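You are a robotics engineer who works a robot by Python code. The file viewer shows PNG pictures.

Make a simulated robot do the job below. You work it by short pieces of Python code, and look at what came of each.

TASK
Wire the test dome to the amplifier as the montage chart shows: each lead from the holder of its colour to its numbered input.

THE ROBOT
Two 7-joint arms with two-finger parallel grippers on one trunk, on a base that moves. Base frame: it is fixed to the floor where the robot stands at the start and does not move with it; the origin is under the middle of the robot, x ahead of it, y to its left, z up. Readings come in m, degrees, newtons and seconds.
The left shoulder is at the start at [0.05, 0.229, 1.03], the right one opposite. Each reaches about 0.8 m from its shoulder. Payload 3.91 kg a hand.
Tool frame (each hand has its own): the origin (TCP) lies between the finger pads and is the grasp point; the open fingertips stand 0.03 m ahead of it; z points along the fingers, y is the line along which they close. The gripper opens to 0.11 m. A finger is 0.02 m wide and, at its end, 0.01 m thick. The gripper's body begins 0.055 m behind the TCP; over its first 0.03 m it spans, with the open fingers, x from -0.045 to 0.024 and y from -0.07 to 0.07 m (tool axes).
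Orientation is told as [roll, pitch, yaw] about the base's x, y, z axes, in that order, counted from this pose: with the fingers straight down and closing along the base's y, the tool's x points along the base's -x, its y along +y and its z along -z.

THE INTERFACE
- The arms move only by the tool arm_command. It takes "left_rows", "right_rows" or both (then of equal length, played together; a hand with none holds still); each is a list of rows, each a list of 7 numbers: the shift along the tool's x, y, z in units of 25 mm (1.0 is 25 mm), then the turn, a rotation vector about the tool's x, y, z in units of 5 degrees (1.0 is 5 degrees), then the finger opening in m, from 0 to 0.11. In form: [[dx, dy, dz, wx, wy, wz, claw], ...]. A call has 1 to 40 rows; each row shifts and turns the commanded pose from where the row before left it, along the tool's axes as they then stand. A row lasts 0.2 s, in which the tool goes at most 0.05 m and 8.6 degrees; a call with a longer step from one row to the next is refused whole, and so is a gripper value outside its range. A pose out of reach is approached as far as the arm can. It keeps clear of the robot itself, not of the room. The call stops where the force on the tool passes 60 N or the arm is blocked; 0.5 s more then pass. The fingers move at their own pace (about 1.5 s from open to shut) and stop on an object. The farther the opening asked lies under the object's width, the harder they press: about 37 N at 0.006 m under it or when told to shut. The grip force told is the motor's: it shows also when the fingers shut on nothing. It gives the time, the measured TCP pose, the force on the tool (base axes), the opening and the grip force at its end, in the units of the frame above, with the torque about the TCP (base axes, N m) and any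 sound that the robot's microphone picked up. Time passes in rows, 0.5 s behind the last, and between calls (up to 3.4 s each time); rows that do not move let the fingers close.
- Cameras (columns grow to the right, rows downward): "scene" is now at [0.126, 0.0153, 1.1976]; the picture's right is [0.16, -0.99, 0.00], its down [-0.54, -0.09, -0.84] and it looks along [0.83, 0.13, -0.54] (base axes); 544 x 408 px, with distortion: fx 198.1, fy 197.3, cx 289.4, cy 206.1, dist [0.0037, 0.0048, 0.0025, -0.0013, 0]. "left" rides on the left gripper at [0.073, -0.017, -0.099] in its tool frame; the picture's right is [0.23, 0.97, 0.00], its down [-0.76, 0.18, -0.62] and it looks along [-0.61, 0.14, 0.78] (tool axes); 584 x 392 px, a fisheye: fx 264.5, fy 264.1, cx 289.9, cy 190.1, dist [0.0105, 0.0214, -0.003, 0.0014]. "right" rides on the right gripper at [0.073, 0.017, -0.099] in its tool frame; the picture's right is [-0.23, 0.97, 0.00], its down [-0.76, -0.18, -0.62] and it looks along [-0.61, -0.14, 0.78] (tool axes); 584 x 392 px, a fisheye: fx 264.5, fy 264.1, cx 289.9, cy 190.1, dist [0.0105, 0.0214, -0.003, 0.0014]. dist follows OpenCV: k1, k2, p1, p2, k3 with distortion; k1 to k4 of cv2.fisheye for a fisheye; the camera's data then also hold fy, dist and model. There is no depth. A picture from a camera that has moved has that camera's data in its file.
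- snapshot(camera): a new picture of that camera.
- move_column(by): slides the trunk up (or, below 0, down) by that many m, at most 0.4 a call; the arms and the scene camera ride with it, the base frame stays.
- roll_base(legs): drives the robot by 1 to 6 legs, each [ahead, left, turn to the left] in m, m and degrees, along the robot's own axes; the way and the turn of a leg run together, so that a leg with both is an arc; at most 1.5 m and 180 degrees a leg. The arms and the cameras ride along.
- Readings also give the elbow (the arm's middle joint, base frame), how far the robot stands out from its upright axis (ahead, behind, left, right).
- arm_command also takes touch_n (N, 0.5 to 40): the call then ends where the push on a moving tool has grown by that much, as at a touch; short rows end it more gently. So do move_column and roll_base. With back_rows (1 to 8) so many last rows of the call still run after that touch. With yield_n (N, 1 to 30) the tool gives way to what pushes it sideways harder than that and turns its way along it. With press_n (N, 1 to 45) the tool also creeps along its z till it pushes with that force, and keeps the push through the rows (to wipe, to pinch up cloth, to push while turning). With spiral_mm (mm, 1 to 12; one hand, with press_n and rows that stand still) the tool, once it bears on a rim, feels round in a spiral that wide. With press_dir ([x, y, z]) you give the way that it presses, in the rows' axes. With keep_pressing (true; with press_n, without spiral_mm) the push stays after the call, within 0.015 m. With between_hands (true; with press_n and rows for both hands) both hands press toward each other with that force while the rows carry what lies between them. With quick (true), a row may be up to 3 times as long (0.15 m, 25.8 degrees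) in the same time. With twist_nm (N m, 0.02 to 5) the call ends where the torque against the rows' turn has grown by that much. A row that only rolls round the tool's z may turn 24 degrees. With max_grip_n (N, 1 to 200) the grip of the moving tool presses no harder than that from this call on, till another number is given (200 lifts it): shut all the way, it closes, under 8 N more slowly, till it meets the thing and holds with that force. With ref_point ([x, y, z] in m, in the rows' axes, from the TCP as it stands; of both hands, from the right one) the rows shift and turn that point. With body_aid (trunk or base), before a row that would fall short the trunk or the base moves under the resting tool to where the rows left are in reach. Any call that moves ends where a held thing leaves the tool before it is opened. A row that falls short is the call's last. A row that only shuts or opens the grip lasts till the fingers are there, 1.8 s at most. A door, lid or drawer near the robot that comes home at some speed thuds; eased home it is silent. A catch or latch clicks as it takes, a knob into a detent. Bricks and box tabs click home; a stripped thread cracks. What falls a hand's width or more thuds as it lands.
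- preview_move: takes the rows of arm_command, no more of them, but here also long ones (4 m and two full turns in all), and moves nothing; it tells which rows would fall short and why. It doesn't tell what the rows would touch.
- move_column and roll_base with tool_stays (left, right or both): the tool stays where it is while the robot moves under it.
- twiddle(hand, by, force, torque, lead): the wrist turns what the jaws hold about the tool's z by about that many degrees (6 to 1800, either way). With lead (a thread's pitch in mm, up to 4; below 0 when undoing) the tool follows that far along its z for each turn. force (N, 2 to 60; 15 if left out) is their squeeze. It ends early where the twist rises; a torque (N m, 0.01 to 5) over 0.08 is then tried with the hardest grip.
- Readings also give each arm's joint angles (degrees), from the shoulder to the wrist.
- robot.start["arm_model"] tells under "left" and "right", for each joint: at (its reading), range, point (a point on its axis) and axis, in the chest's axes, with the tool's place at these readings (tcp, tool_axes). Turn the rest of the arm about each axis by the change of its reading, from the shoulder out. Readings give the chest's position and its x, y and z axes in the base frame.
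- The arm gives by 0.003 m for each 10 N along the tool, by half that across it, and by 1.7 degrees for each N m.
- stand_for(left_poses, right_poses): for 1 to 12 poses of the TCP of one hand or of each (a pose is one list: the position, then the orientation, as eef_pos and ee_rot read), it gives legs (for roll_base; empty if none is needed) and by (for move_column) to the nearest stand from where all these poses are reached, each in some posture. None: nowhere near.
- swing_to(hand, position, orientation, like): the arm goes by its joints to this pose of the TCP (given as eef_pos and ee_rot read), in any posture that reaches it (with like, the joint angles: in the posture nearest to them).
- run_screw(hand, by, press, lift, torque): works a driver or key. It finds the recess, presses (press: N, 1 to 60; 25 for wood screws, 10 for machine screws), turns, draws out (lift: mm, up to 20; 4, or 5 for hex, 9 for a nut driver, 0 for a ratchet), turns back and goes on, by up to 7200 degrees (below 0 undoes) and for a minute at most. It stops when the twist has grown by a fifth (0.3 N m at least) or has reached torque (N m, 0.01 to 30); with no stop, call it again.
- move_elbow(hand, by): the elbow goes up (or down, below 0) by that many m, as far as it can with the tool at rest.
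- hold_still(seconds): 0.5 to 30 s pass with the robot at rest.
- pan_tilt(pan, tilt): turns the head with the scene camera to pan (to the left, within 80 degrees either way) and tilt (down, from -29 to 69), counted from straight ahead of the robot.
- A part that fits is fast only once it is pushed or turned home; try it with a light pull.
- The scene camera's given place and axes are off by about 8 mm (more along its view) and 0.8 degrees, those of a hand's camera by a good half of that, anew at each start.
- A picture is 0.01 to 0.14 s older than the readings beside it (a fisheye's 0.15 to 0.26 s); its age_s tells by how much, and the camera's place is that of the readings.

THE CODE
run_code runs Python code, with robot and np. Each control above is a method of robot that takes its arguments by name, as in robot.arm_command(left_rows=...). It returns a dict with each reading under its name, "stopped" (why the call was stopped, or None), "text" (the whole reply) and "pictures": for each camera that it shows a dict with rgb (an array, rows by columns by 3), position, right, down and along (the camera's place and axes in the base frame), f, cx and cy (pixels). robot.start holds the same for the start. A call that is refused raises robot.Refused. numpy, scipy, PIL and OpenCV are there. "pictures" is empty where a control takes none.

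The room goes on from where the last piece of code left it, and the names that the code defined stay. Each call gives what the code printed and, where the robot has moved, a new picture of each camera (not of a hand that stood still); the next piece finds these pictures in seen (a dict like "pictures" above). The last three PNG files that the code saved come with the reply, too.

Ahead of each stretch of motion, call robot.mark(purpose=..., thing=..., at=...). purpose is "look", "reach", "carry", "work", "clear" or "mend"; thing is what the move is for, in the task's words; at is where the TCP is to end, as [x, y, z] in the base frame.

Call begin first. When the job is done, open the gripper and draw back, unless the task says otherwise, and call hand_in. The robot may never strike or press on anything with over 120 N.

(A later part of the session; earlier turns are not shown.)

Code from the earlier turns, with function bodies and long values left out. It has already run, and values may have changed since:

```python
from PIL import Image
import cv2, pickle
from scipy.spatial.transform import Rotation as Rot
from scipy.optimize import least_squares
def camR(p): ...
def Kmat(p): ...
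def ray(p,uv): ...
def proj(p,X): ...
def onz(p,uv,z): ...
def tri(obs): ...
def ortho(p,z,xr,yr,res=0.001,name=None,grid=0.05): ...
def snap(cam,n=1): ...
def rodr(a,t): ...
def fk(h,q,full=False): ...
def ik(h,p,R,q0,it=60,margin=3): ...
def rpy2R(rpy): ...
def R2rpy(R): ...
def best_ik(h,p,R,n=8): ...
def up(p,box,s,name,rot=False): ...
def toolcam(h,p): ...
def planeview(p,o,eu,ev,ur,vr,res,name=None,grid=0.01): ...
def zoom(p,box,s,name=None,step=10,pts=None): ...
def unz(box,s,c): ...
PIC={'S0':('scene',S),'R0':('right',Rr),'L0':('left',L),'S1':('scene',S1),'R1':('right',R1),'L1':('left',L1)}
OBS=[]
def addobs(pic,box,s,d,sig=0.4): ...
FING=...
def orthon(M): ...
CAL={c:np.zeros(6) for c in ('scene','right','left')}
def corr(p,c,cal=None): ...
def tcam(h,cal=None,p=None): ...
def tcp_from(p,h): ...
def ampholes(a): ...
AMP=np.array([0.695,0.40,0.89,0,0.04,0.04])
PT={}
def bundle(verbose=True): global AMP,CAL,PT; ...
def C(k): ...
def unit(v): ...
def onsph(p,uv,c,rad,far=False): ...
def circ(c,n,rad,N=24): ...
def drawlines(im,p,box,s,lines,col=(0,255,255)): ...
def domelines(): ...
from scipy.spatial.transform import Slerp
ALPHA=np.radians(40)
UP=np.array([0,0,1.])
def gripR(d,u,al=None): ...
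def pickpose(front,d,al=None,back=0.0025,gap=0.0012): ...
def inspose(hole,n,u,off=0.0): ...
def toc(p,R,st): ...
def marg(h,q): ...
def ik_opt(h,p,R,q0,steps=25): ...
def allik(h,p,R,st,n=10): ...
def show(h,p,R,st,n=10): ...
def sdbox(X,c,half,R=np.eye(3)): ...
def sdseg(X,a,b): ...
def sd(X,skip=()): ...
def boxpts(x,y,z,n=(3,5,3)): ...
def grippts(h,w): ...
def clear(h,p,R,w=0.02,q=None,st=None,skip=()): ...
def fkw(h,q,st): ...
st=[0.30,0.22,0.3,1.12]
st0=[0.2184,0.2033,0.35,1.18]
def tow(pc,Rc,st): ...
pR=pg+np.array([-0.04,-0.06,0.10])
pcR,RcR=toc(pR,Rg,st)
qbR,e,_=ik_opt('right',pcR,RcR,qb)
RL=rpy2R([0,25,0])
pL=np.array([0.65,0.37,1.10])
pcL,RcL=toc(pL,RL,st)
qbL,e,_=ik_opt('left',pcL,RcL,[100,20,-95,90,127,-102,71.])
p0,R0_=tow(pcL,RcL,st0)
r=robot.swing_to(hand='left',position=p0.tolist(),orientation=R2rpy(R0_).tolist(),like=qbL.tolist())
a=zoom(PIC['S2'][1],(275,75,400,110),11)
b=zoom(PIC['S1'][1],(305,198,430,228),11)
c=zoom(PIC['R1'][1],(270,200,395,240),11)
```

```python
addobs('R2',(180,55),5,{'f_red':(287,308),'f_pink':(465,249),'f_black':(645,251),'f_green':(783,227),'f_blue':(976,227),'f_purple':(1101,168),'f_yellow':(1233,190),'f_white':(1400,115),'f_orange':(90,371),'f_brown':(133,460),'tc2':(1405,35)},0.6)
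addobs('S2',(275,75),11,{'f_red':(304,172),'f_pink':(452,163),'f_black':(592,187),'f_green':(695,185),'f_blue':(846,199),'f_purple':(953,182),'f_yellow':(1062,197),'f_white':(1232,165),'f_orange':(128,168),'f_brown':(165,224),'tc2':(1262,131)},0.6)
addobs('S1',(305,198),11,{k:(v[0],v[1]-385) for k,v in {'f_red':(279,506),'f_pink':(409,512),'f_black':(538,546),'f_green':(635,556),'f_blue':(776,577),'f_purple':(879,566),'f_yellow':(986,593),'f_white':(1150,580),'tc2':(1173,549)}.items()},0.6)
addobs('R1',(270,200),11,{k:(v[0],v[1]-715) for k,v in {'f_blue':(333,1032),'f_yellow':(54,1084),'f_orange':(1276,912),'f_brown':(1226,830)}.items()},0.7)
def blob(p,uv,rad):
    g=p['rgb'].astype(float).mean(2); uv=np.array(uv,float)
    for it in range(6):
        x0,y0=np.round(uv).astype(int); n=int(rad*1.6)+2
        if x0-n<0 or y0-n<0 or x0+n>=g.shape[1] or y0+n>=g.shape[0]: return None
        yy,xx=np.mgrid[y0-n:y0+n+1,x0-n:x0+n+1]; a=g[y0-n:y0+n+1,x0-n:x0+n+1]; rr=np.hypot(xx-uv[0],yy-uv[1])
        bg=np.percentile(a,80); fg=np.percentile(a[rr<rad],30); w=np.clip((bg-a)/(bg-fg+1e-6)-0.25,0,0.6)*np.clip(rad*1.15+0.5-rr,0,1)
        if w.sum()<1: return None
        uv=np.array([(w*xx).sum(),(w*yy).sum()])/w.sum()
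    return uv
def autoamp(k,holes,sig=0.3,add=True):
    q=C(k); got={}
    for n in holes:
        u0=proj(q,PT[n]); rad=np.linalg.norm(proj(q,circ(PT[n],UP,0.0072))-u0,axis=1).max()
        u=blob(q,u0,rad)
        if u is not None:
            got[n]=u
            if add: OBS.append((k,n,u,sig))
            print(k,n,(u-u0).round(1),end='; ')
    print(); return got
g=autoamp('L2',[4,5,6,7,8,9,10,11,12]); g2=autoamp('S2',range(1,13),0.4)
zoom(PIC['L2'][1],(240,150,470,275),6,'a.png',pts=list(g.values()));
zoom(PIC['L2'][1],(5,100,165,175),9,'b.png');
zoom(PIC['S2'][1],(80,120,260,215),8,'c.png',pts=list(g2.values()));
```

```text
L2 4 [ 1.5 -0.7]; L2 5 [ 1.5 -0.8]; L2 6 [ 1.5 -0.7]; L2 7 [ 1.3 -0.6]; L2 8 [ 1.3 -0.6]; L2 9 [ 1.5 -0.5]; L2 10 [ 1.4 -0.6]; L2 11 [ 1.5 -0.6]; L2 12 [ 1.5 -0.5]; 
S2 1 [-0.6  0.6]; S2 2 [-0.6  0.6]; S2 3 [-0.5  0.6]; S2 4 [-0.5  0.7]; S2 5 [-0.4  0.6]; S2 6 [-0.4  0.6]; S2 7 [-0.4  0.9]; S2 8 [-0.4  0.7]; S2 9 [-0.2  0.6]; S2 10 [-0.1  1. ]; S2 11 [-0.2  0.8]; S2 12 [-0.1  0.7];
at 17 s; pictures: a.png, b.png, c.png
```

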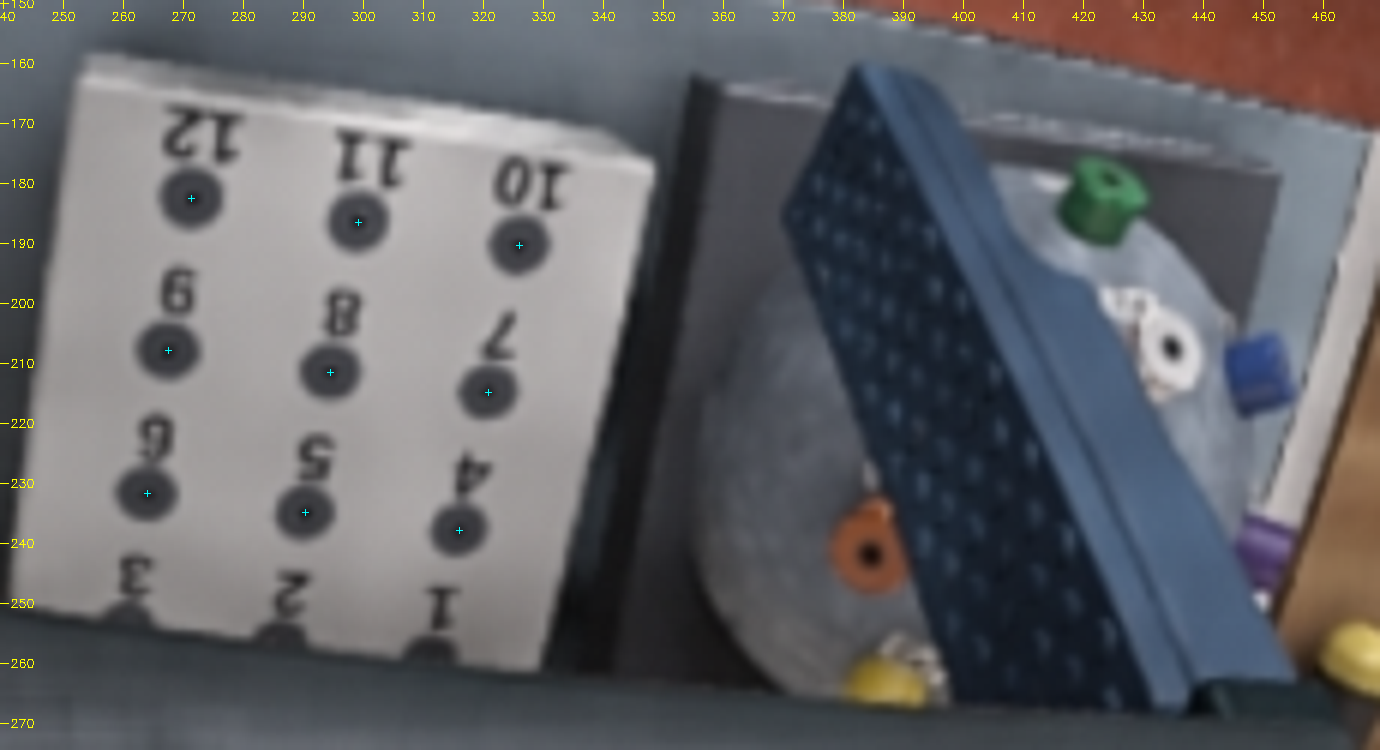

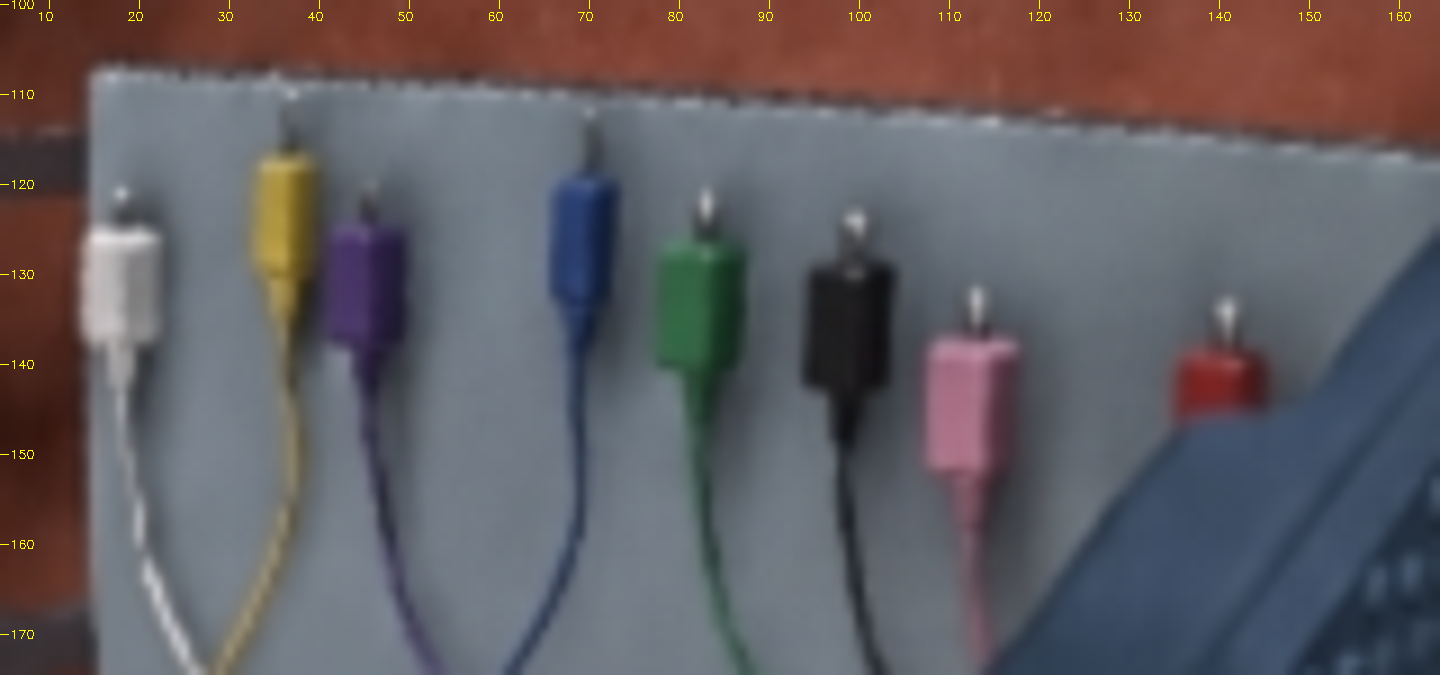

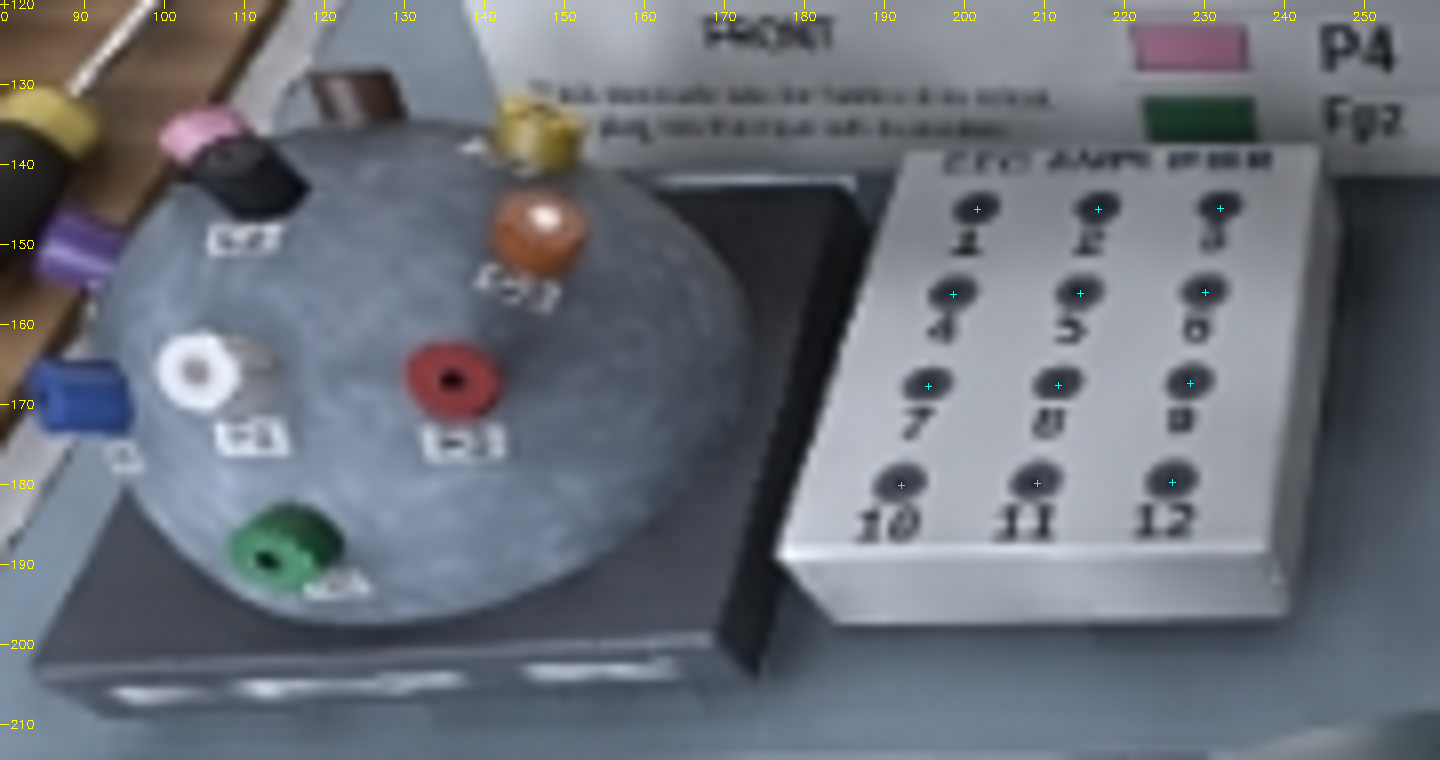

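```python
addobs('L2',(240,150),6,{'h_white':(1172,348),'h_orange':(871,554),'h_green':(1110,180)})
addobs('S2',(80,120),8,{'h_white':(198,372),'h_red':(453,380),'h_green':(268,560)})
addobs('L2',(5,100),9,{'n_white':(121,286),'n_yellow':(284,218),'n_purple':(365,287),'n_blue':(584,241),'n_green':(699,307),'n_black':(848,326),'n_pink':(970,407),'tc':(90,68)},0.6)
THICK={'n_red','n_pink','n_black','n_green','n_purple','n_white','f_blue','f_yellow','f_orange'}
def bundle(verbose=True):
    global AMP,PT,CAL,ZFIT
    names=sorted({o[1] for o in OBS if isinstance(o[1],str)})
    for n in names:
        if n not in PT: PT[n]=tri([(corr(PIC[o[0]][1],PIC[o[0]][0]),o[2]) for o in OBS if o[1]==n])[0]
    cams=['scene','right','left']
    x0=np.r_[np.concatenate([CAL[c] for c in cams]),AMP,np.concatenate([PT[n] for n in names]),0.85]
    by={}
    for o in OBS: by.setdefault(o[0],[]).append(o)
    def unpack(x):
        cal={c:x[6*i:6*i+6] for i,c in enumerate(cams)}; pts=ampholes(x[18:24])
        for i,n in enumerate(names): pts[n]=x[24+3*i:27+3*i]
        return cal,pts
    def res(x,det=False):
        cal,pts=unpack(x); out=[]
        for k,os in by.items():
            q=corr(PIC[k][1],PIC[k][0],cal); e=proj(q,[pts[o[1]] for o in os]).reshape(-1,2)-np.array([o[2] for o in os])
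            if det: print(k,len(os),'rms %.2f'%np.sqrt((e**2).mean()),'mean',e.mean(0).round(2),[(o[1],ee.round(1).tolist()) for o,ee in zip(os,e) if np.abs(ee).max()>3*o[3]])
            out.append((e/np.array([o[3] for o in os])[:,None]).ravel())
        for h,X,uv in FING:
            e=proj(tcam(h,cal),X)-uv
            if det: print(h,X,e.round(1))
            out.append(e/0.7)
        for c in cams:
            k=1 if c=='scene' else 0.55
            out.append(cal[c][:3]/(0.006*k)); out.append(cal[c][3:]/(np.radians(0.6)*k))
        for n in names:
            if n[:2] in ('n_','f_'): out.append([(pts[n][2]-x[-1]-(0.007 if n in THICK else 0.0055))/0.0005])
            if n[:2]=='tc': out.append([(pts[n][2]-x[-1])/0.0005])
        if TOUCHZ is not None: out.append([(x[-1]-TOUCHZ)/0.0005])
        return np.concatenate(out)
    sol=least_squares(res,x0,loss='soft_l1',f_scale=2,x_scale=0.001)
    cal,pts=unpack(sol.x); CAL={c:cal[c].copy() for c in cams}; AMP=sol.x[18:24].copy(); PT.update(pts); ZFIT=sol.x[-1]
    if verbose:
        res(sol.x,True)
        for c in cams: print(c,CAL[c][:3]*1000,np.degrees(CAL[c][3:]))
        print('amp',AMP,'table',ZFIT)
        print({n:PT[n].round(4).tolist() for n in names})
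TOUCHZ=None
bundle()
```

```text
S1 36 rms 0.22 mean [ 0.06 -0.01] []
R1 29 rms 0.54 mean [0.13 0.24] [('f_blue', [0.4, 2.3])]
L1 18 rms 0.19 mean [ 0.16 -0.06] []
R0 18 rms 0.41 mean [-0.43 -0.2 ] []
L0 13 rms 0.26 mean [-0.11  0.17] []
S0 12 rms 0.40 mean [-0.37  0.19] []
R2 11 rms 0.17 mean [0.08 0.13] []
S2 26 rms 0.17 mean [-0.08 -0.03] []
L2 20 rms 0.30 mean [-0.22  0.16] []
right [0.01, -0.055, 0.03] [-0.6 -0.6]
right [-0.01, -0.055, 0.03] [0.1 1.4]
right [0.01, 0.055, 0.03] [-1.3 -1.1]
right [-0.01, 0.055, 0.03] [-0.4  0.4]
left [0.01, -0.055, 0.03] [ 2.7 -0.2]
left [-0.01, -0.055, 0.03] [2.5 1.9]
left [0.01, 0.055, 0.03] [-0.4 -2.6]
left [-0.01, 0.055, 0.03] [-1.2 -0.5]
scene [-0.5289  4.7245 11.8773] [-0.2584  0.1229 -0.1649]
right [ 0.9145  1.7205 -3.383 ] [ 0.8893  0.2959 -0.063 ]
left [ 1.9075 -2.6877  2.8958] [-0.3175  0.0142  0.9982]
amp [0.6819 0.4083 0.8973 0.0234 0.0398 0.0419] table 0.8509353356979305
{'f_black': [1.0815, 0.0627, 0.8564], 'f_blue': [1.0707, -0.0238, 0.8578], 'f_brown': [1.0537, 0.2096, 0.8564], 'f_green': [1.0812, 0.026, 0.8564], 'f_orange': [1.0842, 0.2222, 0.8579], 'f_pink': [1.0939, 0.1101, 0.8564], 'f_purple': [1.0849, -0.0636, 0.8564], 'f_red': [1.0886, 0.1614, 0.8564], 'f_white': [1.0926, -0.1625, 0.8565], 'f_yellow': [1.0719, -0.0985, 0.8579], 'h_black': [0.6626, 0.6023, 0.9861], 'h_green': [0.5706, 0.5966, 0.927], 'h_orange': [0.668, 0.5353, 0.961], 'h_red': [0.6139, 0.5461, 0.953], 'h_white': [0.6043, 0.5999, 0.9666], 'h_yellow': [0.7183, 0.5564, 0.9564], 'n_black': [0.5997, 0.0521, 0.8578], 'n_blue': [0.5899, -0.0208, 0.8566], 'n_green': [0.5993, 0.0138, 0.8579], 'n_pink': [0.6121, 0.0834, 0.8582], 'n_purple': [0.6039, -0.0838, 0.858], 'n_red': [0.6075, 0.1392, 0.8581], 'n_white': [0.6105, -0.1705, 0.8579], 'n_yellow': [0.5914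, -0.1135, 0.8565], 'tc': [0.5636, -0.1939, 0.8509], 'tc2': [1.1249, -0.1823, 0.8509]}
at 17 s; pictures: none, as the robot has not moved
```

```python
ZT=0.851
LAST={'r':r}; GRIP={'left':0.11,'right':0.11}
def brief(r):
    LAST['r']=r
    s='t=%.1f stopped=%s base=%s chest=%s\n'%(r['time_s'],r['stopped'],r['robot x, y, heading'],r['chest position'])
    for h in ('left','right'):
        s+=' %s pos=%s rot=%s F=%s M=%s w=%s g=%s q=%s\n'%(h,r[h+'_eef_pos'],r[h+'_ee_rot'],r[h+'_contact_force'],r[h+'_moment'],r[h+'_width'],r[h+'_gripper_force'],np.round(r[h+'_joint angles']).astype(int).tolist())
    known=('time_s','left_','right_','trunk travel','robot x','stands out','chest ','head pan')
    s+=''.join('  >'+l+'\n' for l in r['text'].split('\n') if not l.startswith(known))
    print(s,end=''); return r
def stand():
    r=LAST['r']; c=r['chest position']; a=r['chest axes'][0]; return [c[0],c[1],np.degrees(np.arctan2(a[1],a[0])),c[2]]
def pose(h):
    return tcp_from(robot.snapshot(camera=h)['pictures'][h],h)
def joints(h): return np.array(LAST['r'][h+'_joint angles'])
def dense(wps,blend=0.5,N=60):
    """polyline in pose space with rounded corners"""
    Ps=[];Qs=[]
    for (p0,Ra),(p1,Rb) in zip(wps[:-1],wps[1:]):
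        rv=Rot.from_matrix(Ra.T@Rb).as_rotvec()
        for t in np.linspace(0,1,N,endpoint=False):
            Ps.append(np.array(p0)+(np.array(p1)-p0)*t); Qs.append(Ra@Rot.from_rotvec(rv*t).as_matrix())
    Ps.append(np.array(wps[-1][0],float));Qs.append(wps[-1][1]); Ps=np.array(Ps);Qs=np.array(Qs)
    k=int(N*blend/2)
    if k>0 and len(wps)>2:
        P2=Ps.copy();Q2=Qs.copy()
        for i in range(len(Ps)):
            kk=min(k,i,len(Ps)-1-i); P2[i]=Ps[i-kk:i+kk+1].mean(0); Q2[i]=orthon(Qs[i-kk:i+kk+1].mean(0))
        Ps,Qs=P2,Q2
    return Ps,Qs
def pathlen(Ps,Qs,vl,va):
    dl=np.linalg.norm(np.diff(Ps,axis=0),axis=1)/vl
    da=np.degrees(Rot.from_matrix(np.einsum('nji,njk->nik',Qs[:-1],Qs[1:])).magnitude())/va
    return np.r_[0,np.cumsum(np.maximum(dl,da)+1e-9)]
def profile(n,ease):
    v=np.array([min(1,(i+1)/(ease+1),(n-i)/(ease+1)) for i in range(n)]); return np.cumsum(v)
def nrows(Ltot,ease):
    n=1
    while profile(n,ease)[-1]<Ltot: n+=1
    return n
def sample(Ps,Qs,s,n,ease):
    pr=profile(n,ease); t=pr/pr[-1]*s[-1]; t[-1]=s[-1]
    P=np.stack([np.interp(t,s,Ps[:,i]) for i in range(3)],1); Q=Slerp(s,Rot.from_matrix(Qs))(t).as_matrix()
    return [(Ps[0],Qs[0])]+list(zip(P,Q))
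def torows(seq,g):
    rows=[]
    for i,((p0,Ra),(p1,Rb)) in enumerate(zip(seq[:-1],seq[1:])):
        gi=g(i/(len(seq)-1)) if callable(g) else g
        rows.append([float(v) for v in np.r_[Ra.T@(p1-p0)/0.025,np.degrees(Rot.from_matrix(Ra.T@Rb).as_rotvec())/5,gi]])
    return rows
def plan(wp,grip={},vl=0.04,va=7.5,ease=2,blend=0.5,start={}):
    D={}
    for h,w in wp.items():
        Ps,Qs=dense([start.get(h) or pose(h)]+list(w),blend); D[h]=(Ps,Qs,pathlen(Ps,Qs,vl,va))
    n=max(nrows(d[2][-1],ease) for d in D.values())
    seqs={h:sample(*d,n,ease) for h,d in D.items()}
    return {'seq':seqs,'rows':{h+'_rows':torows(s,grip.get(h,GRIP[h])) for h,s in seqs.items()}}
def check(pl,st=None,q0={},skip=(),verbose=True,prev=True):
    st_=st or stand(); ends={}
    for h,seq in pl['seq'].items():
        q=np.array(q0.get(h,joints(h))); worst={}; mm=999; bad=0
        for i,(p,R) in enumerate(seq[1:]):
            q,ep,er=ik_opt(h,*toc(p,R,st_),q,steps=2); mm=min(mm,marg(h,q).min()); bad=max(bad,ep+er/500)
            for k,v in clear(h,p,R,pl['rows'][h+'_rows'][i][6],q,st_,skip).items():
                if k not in worst or v[0]<worst[k][0]: worst[k]=v+(i,)
        ends[h]=q
        if verbose: print(h,'rows',len(seq)-1,'marg %.0f err %.3f'%(mm,bad),'q',q.round(0),worst)
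    if prev and st is None: print('preview:',robot.preview_move(**pl['rows'])['text'])
    return ends
def run(pl,**kw):
    r=robot.arm_command(**pl['rows'],**kw)
    for k,v in pl['rows'].items(): GRIP[k[:-5]]=v[-1][6]
    return brief(r)
def goto(x,y,hd=0,**kw):
    b=LAST['r']['robot x, y, heading']; st_=stand(); a=np.radians(st_[2]); d=np.array([x-b[0],y-b[1]])
    return brief(robot.roll_base(legs=[[float(np.cos(a)*d[0]+np.sin(a)*d[1]),float(-np.sin(a)*d[0]+np.cos(a)*d[1]),float(hd-st_[2])]],**kw))
pg,Rg=pickpose([1.1006,0.1614],[1,0,0])
robot.mark(purpose="reach",thing="red lead's slim plug",at=pg.round(3).tolist())
brief(robot.move_column(by=-0.06))
goto(0.30,0.225,0)
pl=plan({'right':[(pg+np.array([-0.01,0,0.04]),Rg)]},grip={'right':0.025},vl=0.015)
check(pl)
```

```text
t=18.3 stopped=None base=[0.2175, 0.2022, 0.3] chest=[0.218, 0.2041, 1.1194]
 left pos=[0.5688, 0.3534, 1.1006] rot=[-0.2, 24.8, 0.0] F=[-0.9, -0.2, 0.2] M=[-0.01, 0.01, 0.02] w=0.1099 g=0.1 q=[118, 38, -98, 101, 136, -106, 67]
 right pos=[0.935, 0.0785, 0.9801] rot=[-0.1, 50.0, -179.7] F=[0.5, 0.2, -0.5] M=[0.0, 0.02, 0.02] w=0.1099 g=0.1 q=[86, 22, -87, 68, 46, -58, -122]
t=19.7 stopped=None base=[0.3053, 0.2238, -0.0] chest=[0.3024, 0.2257, 1.1207]
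 left pos=[0.6531, 0.3724, 1.1001] rot=[-0.1, 24.9, -0.6] F=[0.9, -0.7, -0.1] M=[-0.03, 0.04, -0.01] w=0.1099 g=0.1 q=[118, 38, -98, 101, 136, -106, 67]
 right pos=[1.0159, 0.0947, 0.9779] rot=[0.0, 50.0, 179.8] F=[-0.9, 0.6, 0.4] M=[0.01, -0.03, 0.03] w=0.1099 g=0.0 q=[86, 22, -87, 68, 46, -58, -122]
right rows 9 marg 25 err 0.000 q [  81.    2.  -88.   38.   45.  -47. -127.] {'fing': (0.042, 'table', 8), 'body': (0.019, 'chart', 6), 'cam': (0.086, 'chart', 7), 'arm': (0.021, 'chart', 8)}
preview: every row is in reach
at 20 s; pictures: scene, right, left
```

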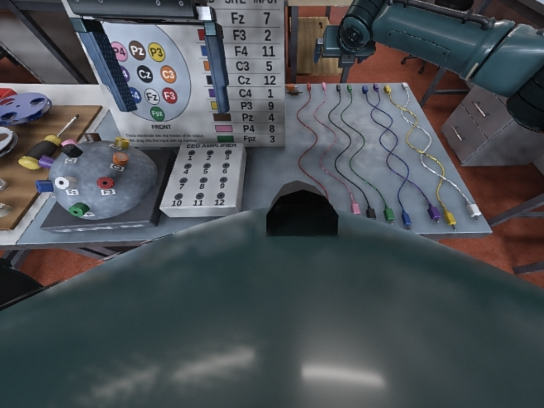

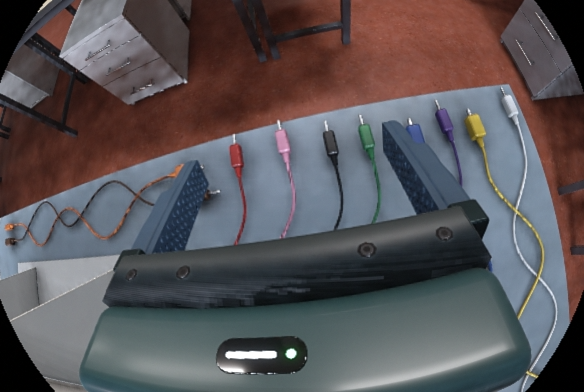

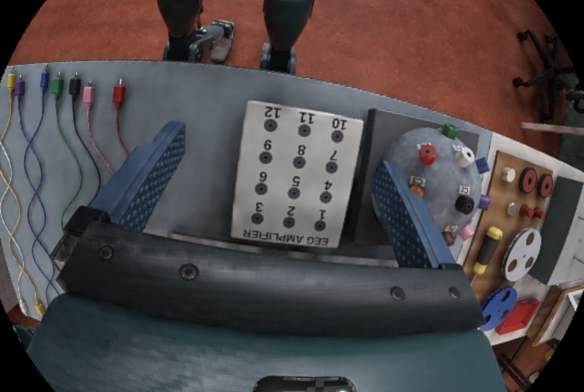

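```python
PIC['R3']=('right',snap('right',3));PIC['L3']=('left',snap('left',3));PIC['S3']=('scene',snap('scene',3))
print(onz(C('S2'),(323.3,40),1.10),onz(C('S2'),(375.7,45),1.10))
a=ortho(C('R3'),ZT+0.011,(1.04,1.13),(0.08,0.2),0.00015,grid=0.01)
Image.fromarray(a).save('a.png')
zoom(PIC['R3'][1],(460,130,584,392),4,'b.png');
zoom(PIC['L3'][1],(0,60,140,320),4,'c.png');
g=autoamp('L3',range(1,13)); g2=autoamp('S3',range(1,13),0.4)
```

```text
[0.8507 0.1356 1.1   ] [0.8288 0.0266 1.1   ]
L3 1 [-0.2  1.1]; L3 2 [0.2 1.2]; L3 3 [0.4 1.3]; L3 4 [-0.2  1.2]; L3 5 [0.  1.3]; L3 6 [0.4 1.4]; L3 7 [-0.3  1.6]; L3 8 [-0.1  1.8]; L3 9 [0.4 1.9]; L3 10 [-0.2  1.8]; L3 11 [-0.1  1.9]; L3 12 [0.3 2.1]; 
S3 1 [-0.1 -0.1]; S3 2 [-0.1  0.3]; S3 3 [-0.1  0.2]; S3 4 [-0.   0.2]; S3 5 [-0.1  0.4]; S3 6 [-0.   0.3]; S3 7 [-0.1  0.5]; S3 8 [0.1 0.2]; S3 9 [0.  0.3]; S3 10 [0.2 0.5]; S3 11 [0.3 0.3]; S3 12 [0.2 0.3];
at 20 s; pictures: a.png, b.png, c.png
```

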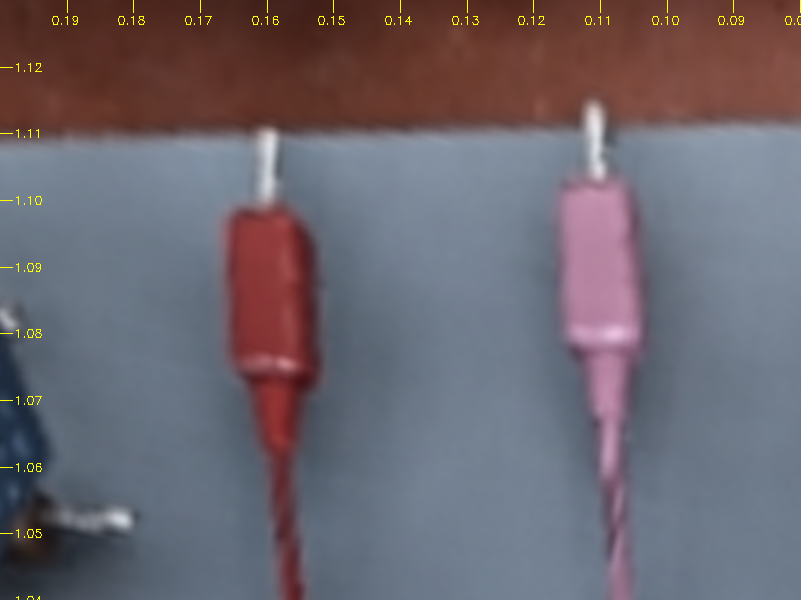

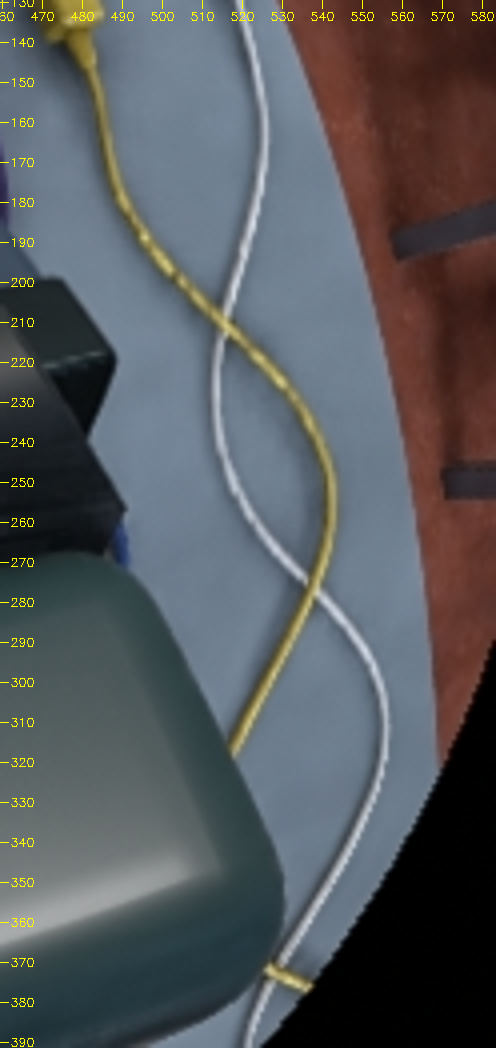

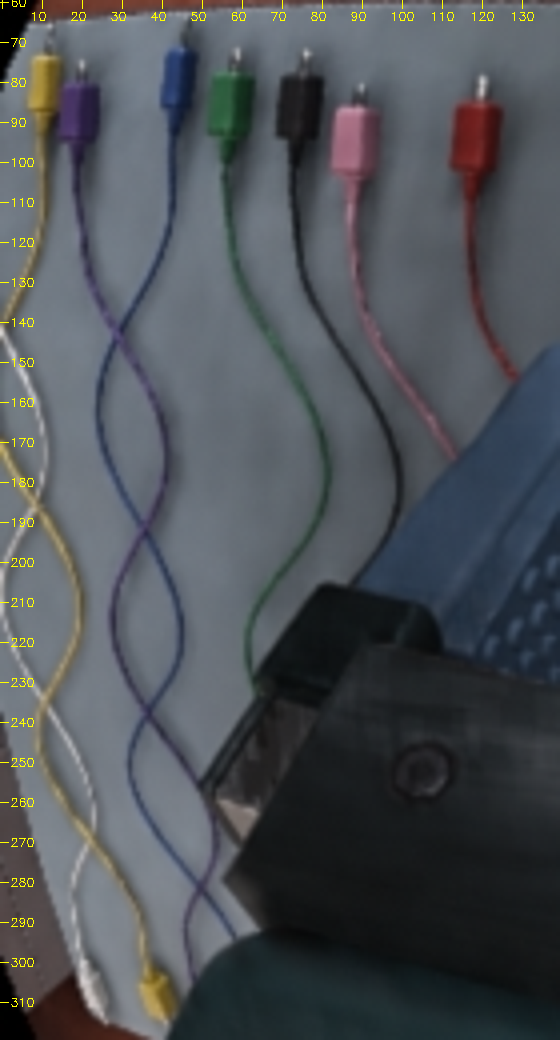

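```python
from scipy.spatial import ConvexHull
from scipy.ndimage import map_coordinates, gaussian_filter
from scipy.optimize import minimize
DIM={'slim':dict(w=0.011,L=0.025,pin=0.013),'thick':dict(w=0.015,L=0.025,pin=0.009)}
def plugcorners(F,d,u,kind,ch=0.0008):
    w=DIM[kind]['w']/2;L_=DIM[kind]['L'];s=np.cross(u,d);out=[]
    for a in (0,1):
        for b in (-1,1):
            for c in (-1,1):
                for k in range(3):
                    e=[ch]*3; e[k]=0
                    out.append(F-d*(e[0] if a==0 else L_-e[0])+s*b*(w-e[1])+u*c*(w-e[2]))
    return np.array(out)
def pluglines(F,d,u,kind):
    w=DIM[kind]['w']/2;L_=DIM[kind]['L'];s=np.cross(u,d)
    sq=np.array([s*w+u*w,-s*w+u*w,-s*w-u*w,s*w-u*w,s*w+u*w])
    return [F+sq,F-d*L_+sq]+[np.array([F+v,F-d*L_+v]) for v in sq[:4]]+[np.array([F,F+d*DIM[kind]['pin']])]
def edgescore(lab,uv,dd=1.2):
    hull=uv[ConvexHull(uv).vertices]; P=[];N=[];W=[]
    for a,b in zip(hull,np.roll(hull,-1,0)):
        l=np.linalg.norm(b-a)
        if l<2: continue
        n=np.array([(b-a)[1],-(b-a)[0]])/l; t=np.linspace(0.05,0.95,12)[:,None]; P.append(a+(b-a)*t); N.append(np.tile(n,(12,1))); W.append(np.full(12,l))
    P=np.concatenate(P);N=np.concatenate(N);W=np.concatenate(W)
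    g=lambda X:np.stack([map_coordinates(lab[...,c],X[:,::-1].T,order=1,mode='nearest') for c in range(3)],1)
    return (np.minimum(np.linalg.norm((g(P+N*dd)-g(P-N*dd))*[0.6,1,1],axis=1),60)*W).sum()/W.sum()
def fitplug(q,F0,yaw0,kind,name='a.png',rng_=0.004):
    lab=gaussian_filter(cv2.cvtColor(q['rgb'],cv2.COLOR_RGB2LAB).astype(float),(0.6,0.6,0)); z=ZT+DIM[kind]['w']/2
    def mk(x):
        d=np.array([np.cos(np.radians(x[2])),np.sin(np.radians(x[2])),0]); return np.array([x[0]/1000,x[1]/1000,z])+d*0.0125,d
    f=lambda x:-edgescore(lab,proj(q,plugcorners(*mk(x),UP,kind)))
    c=np.array([F0[0]*1000-12.5*np.cos(np.radians(yaw0)),F0[1]*1000-12.5*np.sin(np.radians(yaw0)),yaw0]); g=np.linspace(-rng_,rng_,7)*1000
    cand=sorted([c+[a,b,e] for a in g for b in g for e in (-6,0,6)],key=f)[:4]
    best=min((minimize(f,x,method='Nelder-Mead',options=dict(initial_simplex=x+np.r_[np.zeros((1,3)),np.diag([.6,.6,2.])],xatol=0.02,fatol=0.01)) for x in cand),key=lambda s:s.fun)
    F,d=mk(best.x); print('plug front',F,'yaw %.1f score %.1f'%(best.x[2],-best.fun),'shift mm',((F[:2]-np.array(F0[:2]))*1000).round(1))
    if name: viewat(q,F-d*0.012,name,pluglines(F,d,UP,kind))
    return F,d
def viewat(q,X,name,lines=(),half=55,s=6):
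    u=proj(q,X); box=(int(u[0]-half),int(u[1]-half),int(u[0]+half),int(u[1]+half))
    a=zoom(q,box,s); b=drawlines(a.copy(),q,box,s,lines); im=np.hstack([a,b])
    if name: Image.fromarray(im).save(name)
    print('box',box,'s',s); return im
F,d=fitplug(C('R3'),[1.099,0.161],3,'slim',None)
pg,Rg=pickpose(F,d)
pl=plan({'right':[(pg+np.array([-0.005,0,0.03]),Rg)]},grip={'right':0.025},vl=0.02)
run(pl)
PIC['R4']=('right',snap('right',2))
F,d=fitplug(C('R4'),F,3,'slim')
print(pose('right')[0],pg)
```

```text
plug front [1.0997 0.1616 0.8565] yaw 3.0 score 29.2 shift mm [0.7 0.6]
t=21.8 stopped=None base=[0.3057, 0.2239, -0.0] chest=[0.3026, 0.2258, 1.1207]
 left pos=[0.6533, 0.3725, 1.1002] rot=[-0.1, 24.8, -0.6] F=[-0.1, 0.3, -0.4] M=[-0.01, 0.0, -0.01] w=0.1099 g=0.0 q=[118, 38, -98, 101, 136, -106, 67]
 right pos=[1.0628, 0.1601, 0.9096] rot=[-0.1, 49.9, -177.2] F=[-0.4, 0.2, 0.3] M=[-0.01, -0.02, 0.0] w=0.0245 g=0.0 q=[80, 2, -87, 34, 48, -43, -133]
  >right joints allow a turn about the tool's z of: [340.0, -40.0]
plug front [1.0995 0.1637 0.8565] yaw 3.0 score 29.3 shift mm [-0.1  2.1]
box (239, 113, 349, 223) s 6
[1.063  0.1603 0.9114] [1.0678 0.16   0.8791]
at 22 s; pictures: scene, right, a.png
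```

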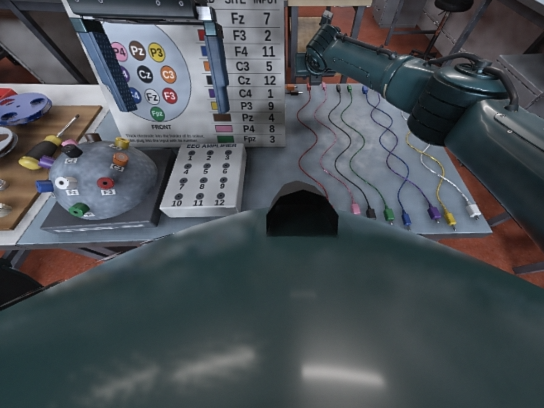

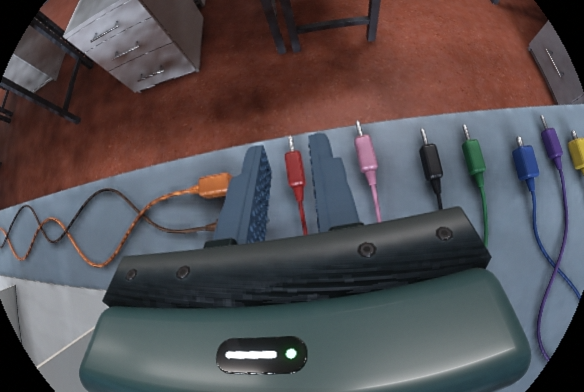

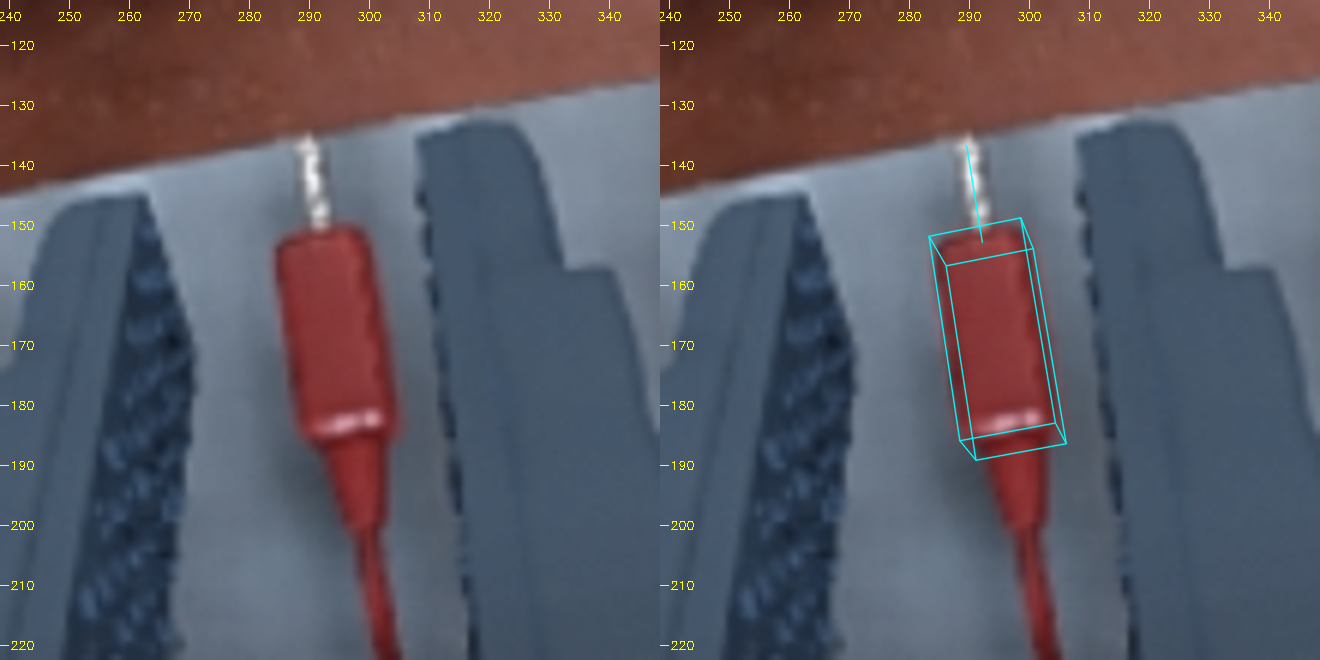

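```python
print(PIC['L3'][1]['position'],robot.snapshot(camera='left')['pictures']['left']['position'])
DIM['slim']['L']=0.024;DIM['thick']['L']=0.024
def lowcorner(p,R): return p+R@np.array([-0.01,0,0.03])
def linrows(R,dvec,n,g): return [[float(v) for v in np.r_[R.T@np.array(dvec)/n/0.025,0,0,0,g]] for i in range(n)]
pg,Rg=pickpose(F,d,gap=0.004)
pl=plan({'right':[(pg,Rg)]},vl=0.008,ease=1)
pl['rows']['right_rows']+=linrows(Rg,[0,0,-0.008],12,0.025)+linrows(Rg,[0,0,0.0012],1,0.025)
r=run(pl,touch_n=2.5,back_rows=1)
print(lowcorner(*pose('right')),lowcorner(np.array(r['right_eef_pos']),rpy2R(r['right_ee_rot'])))
```

```text
[0.6277 0.3563 1.2194] [0.6278 0.3563 1.2196]
t=26.2 stopped=None base=[0.3057, 0.2239, -0.0] chest=[0.3026, 0.2258, 1.1207]
 left pos=[0.6533, 0.3725, 1.1002] rot=[-0.2, 24.8, -0.6] F=[0.2, -0.2, 0.2] M=[0.01, 0.01, -0.02] w=0.1099 g=0.0 q=[118, 38, -98, 101, 136, -106, 67]
 right pos=[1.0683, 0.1623, 0.8788] rot=[-0.1, 49.9, -177.2] F=[0.7, 0.2, 0.2] M=[0.02, 0.02, -0.01] w=0.0245 g=0.0 q=[77, -3, -86, 24, 48, -38, -137]
  >right joints allow a turn about the tool's z of: [330.0, -40.0]
  >a touch in row 15; it went on from row 18
[1.0836 0.161  0.8508] [1.0848 0.1632 0.8518]
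at 26 s; pictures: scene, right
```

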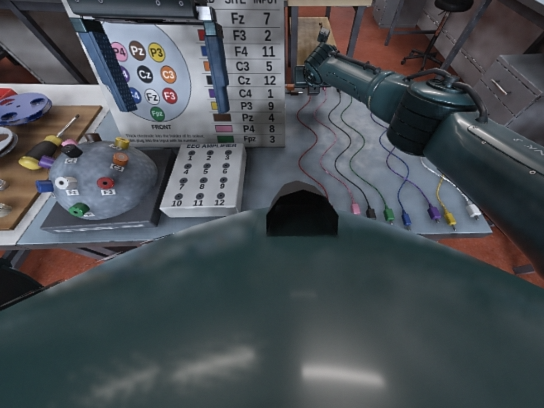

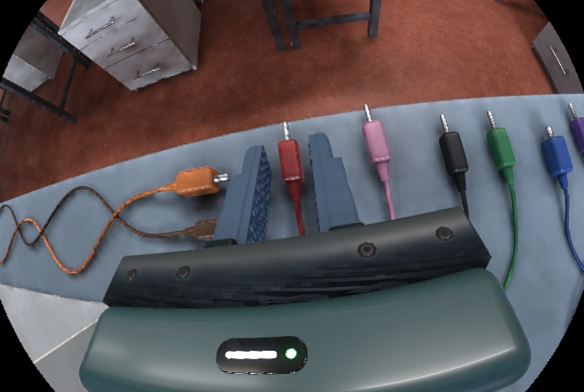

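```python
ZT=0.850
PIC['R5']=('right',snap('right',2))
F,d=fitplug(C('R5'),F,3,'slim')
p,R=pose('right'); print('front in tool',R.T@(F-p),R.T@d)
def grip(h,g,n=1,**kw):
    GRIP[h]=g; return brief(robot.arm_command(**{h+'_rows':[[0,0,0,0,0,0,g]]*n},**kw))
r=grip('right',0.0)
PIC['R6']=('right',snap('right',2))
F2,d2=fitplug(C('R6'),F,3,'slim','b.png',0.002)
p,R=pose('right'); print('front in tool',R.T@(F2-p),R.T@d2)
```

```text
plug front [1.0985 0.1615 0.8555] yaw 2.4 score 23.8 shift mm [-1.  -2.2]
box (235, 106, 345, 216) s 6
front in tool [0.0032 0.0003 0.0383] [0.6449 0.0103 0.7642]
t=26.7 stopped=None base=[0.3057, 0.2239, -0.0] chest=[0.3026, 0.2258, 1.1208]
 left pos=[0.6532, 0.3725, 1.1003] rot=[-0.1, 24.8, -0.6] F=[-0.2, 0.1, -0.4] M=[0.0, 0.01, -0.03] w=0.1099 g=0.1 q=[118, 38, -98, 101, 136, -106, 67]
 right pos=[1.0683, 0.1623, 0.8791] rot=[-0.1, 49.9, -177.2] F=[-0.1, -0.6, 0.6] M=[0.0, -0.01, 0.02] w=0.011 g=37.1 q=[77, -3, -86, 24, 48, -38, -137]
  >right joints allow a turn about the tool's z of: [330.0, -40.0]
plug front [1.0982 0.1612 0.8555] yaw 2.2 score 24.4 shift mm [-0.3 -0.3]
box (235, 106, 345, 216) s 6
front in tool [0.0028 0.0006 0.0382] [0.6447 0.0133 0.7643]
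at 27 s; pictures: scene, right, a.png, b.png
```

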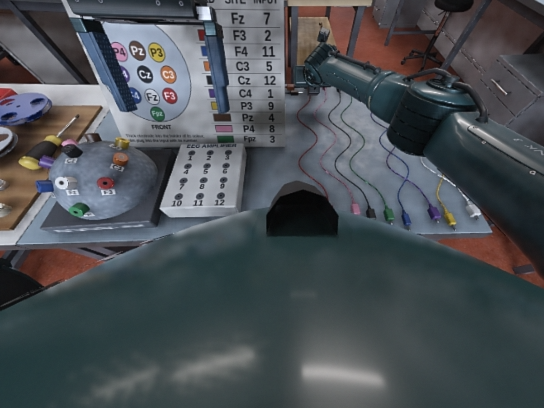

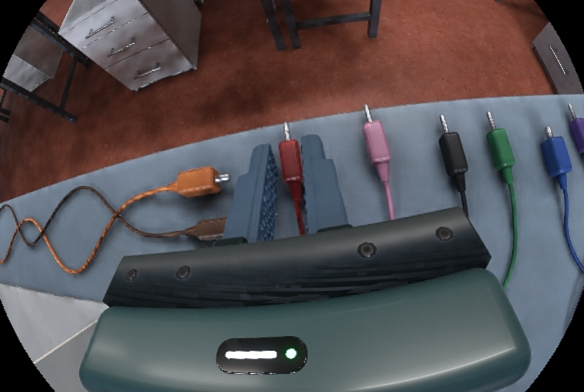

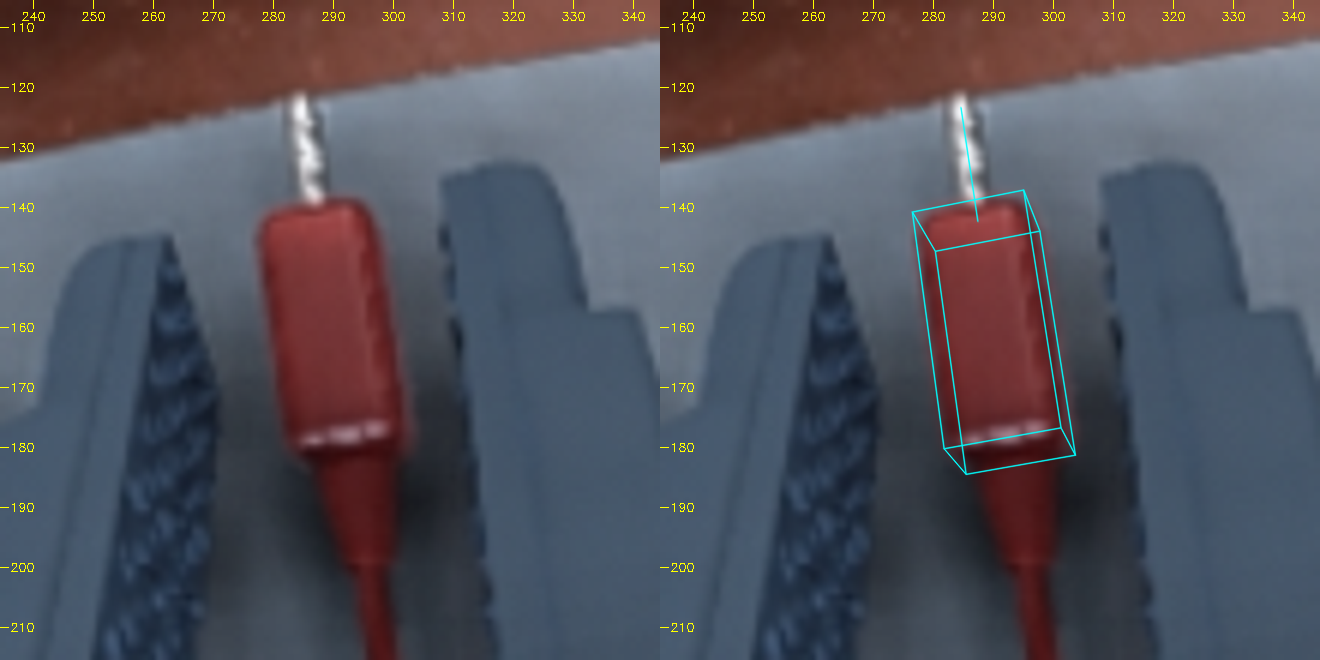

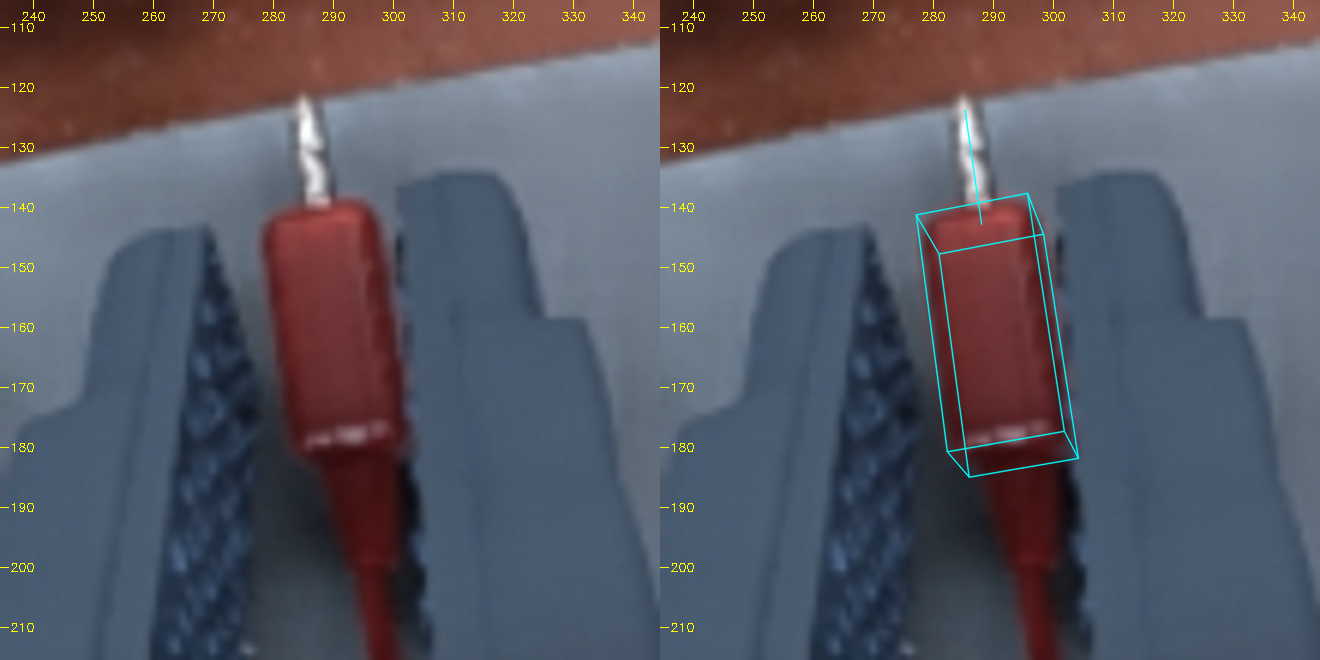

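```python
def armcaps(h,q,st_):
    p,R,pts,_=fk(h,q,True); Rz=rodr([0,0,1],np.radians(st_[2])); o=np.array([st_[0],st_[1],st_[3]]); pts=pts@Rz.T+o; p=Rz@p+o; R=Rz@R
    X=[(x,0.055) for x in np.linspace(pts[1],pts[3],6)]+[(x,0.05) for x in np.linspace(pts[3],pts[5],7)]+[(p-R[:,2]*0.14,0.05),(p+R@[0,0.035,-0.085],0.05),(p+R@[0,-0.035,-0.085],0.05),(p+R@[0.075,0,-0.11],0.03),(p-R[:,2]*0.03,0.035),(p+R[:,2]*0.015,0.025)]
    return np.array([x for x,_ in X]),np.array([r_ for _,r_ in X])
def check(pl,st=None,q0={},skip=(),verbose=True,prev=True):
    st_=st or stand(); ends={}; QS={}
    for h,seq in pl['seq'].items():
        q=np.array(q0.get(h,joints(h))); worst={}; mm=999; bad=0; QS[h]=[]
        for i,(p,R) in enumerate(seq[1:]):
            q,ep,er=ik_opt(h,*toc(p,R,st_),q,steps=2); mm=min(mm,marg(h,q).min()); bad=max(bad,ep+er/500); QS[h].append(q)
            for k,v in clear(h,p,R,pl['rows'][h+'_rows'][i][6],q,st_,skip).items():
                if k not in worst or v[0]<worst[k][0]: worst[k]=v+(i,)
        ends[h]=q
        if verbose: print(h,'rows',len(seq)-1,'marg %.0f err %.3f'%(mm,bad),'q',q.round(0),worst)
    n=len(next(iter(QS.values()))); dm=[]
    for i in range(n):
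        (A,ra),(B,rb)=[armcaps(h,QS[h][i] if h in QS else np.array(q0.get(h,joints(h))),st_) for h in ('left','right')]
        dm.append((np.linalg.norm(A[:,None]-B[None],axis=2)-ra[:,None]-rb[None]).min())
    if verbose: print('arm-arm %.3f at %d'%(min(dm),np.argmin(dm)))
    if prev and st is None: print('preview:',robot.preview_move(**pl['rows'])['text'])
    return ends
def azv(a): return np.array([np.cos(np.radians(a)),np.sin(np.radians(a)),0])
HELD={'right':dict(F=np.array([0.003,0.0,0.0382]),d=np.array([np.sin(ALPHA),0,np.cos(ALPHA)]),kind='slim')}
Fn,dn=fitplug(C('L3'),[0.5955,0.139],180,'thick')
pn,Rn=pickpose(Fn,dn)
p,R=pose('right'); pl_,Rl_=pose('left')
Rw=gripR([0,0,-1],azv(-110))
wpR=[(p+np.array([-0.02,-0.01,0.06]),R),(np.array([0.93,0.02,1.02]),R@Rot.from_rotvec(0.4*Rot.from_matrix(R.T@Rw).as_rotvec()).as_matrix()),(np.array([0.80,-0.07,1.04]),Rw)]
wpL=[(np.array([0.655,0.30,1.04]),rpy2R([0,40,0])),(pn+np.array([0.01,0.02,0.07]),Rn),(pn+np.array([0.005,0,0.03]),Rn)]
pl=plan({'right':wpR,'left':wpL},grip={'left':0.028},vl=0.03,va=6)
check(pl)
```

```text
plug front [0.5972 0.1395 0.8575] yaw 184.8 score 22.9 shift mm [1.7 0.5]
box (63, 38, 173, 148) s 6
right rows 27 marg 23 err 0.000 q [ 76.  67. -60.  93. 114. -79. -45.] {'fing': (0.01, 'table', 0), 'body': (0.021, 'chart', 2), 'cam': (0.09, 'chart', 2), 'arm': (0.032, 'chart', 0)}
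left rows 27 marg 11 err 0.000 q [ 79.  -1. -91.  68. 128. -99.  76.] {'fing': (0.031, 'table', 26), 'body': (0.059, 'table', 26), 'cam': (0.158, 'table', 26), 'arm': (0.083, 'chart', 26)}
arm-arm 0.137 at 25
preview: every row is in reach
at 27 s; pictures: scene, a.png
```

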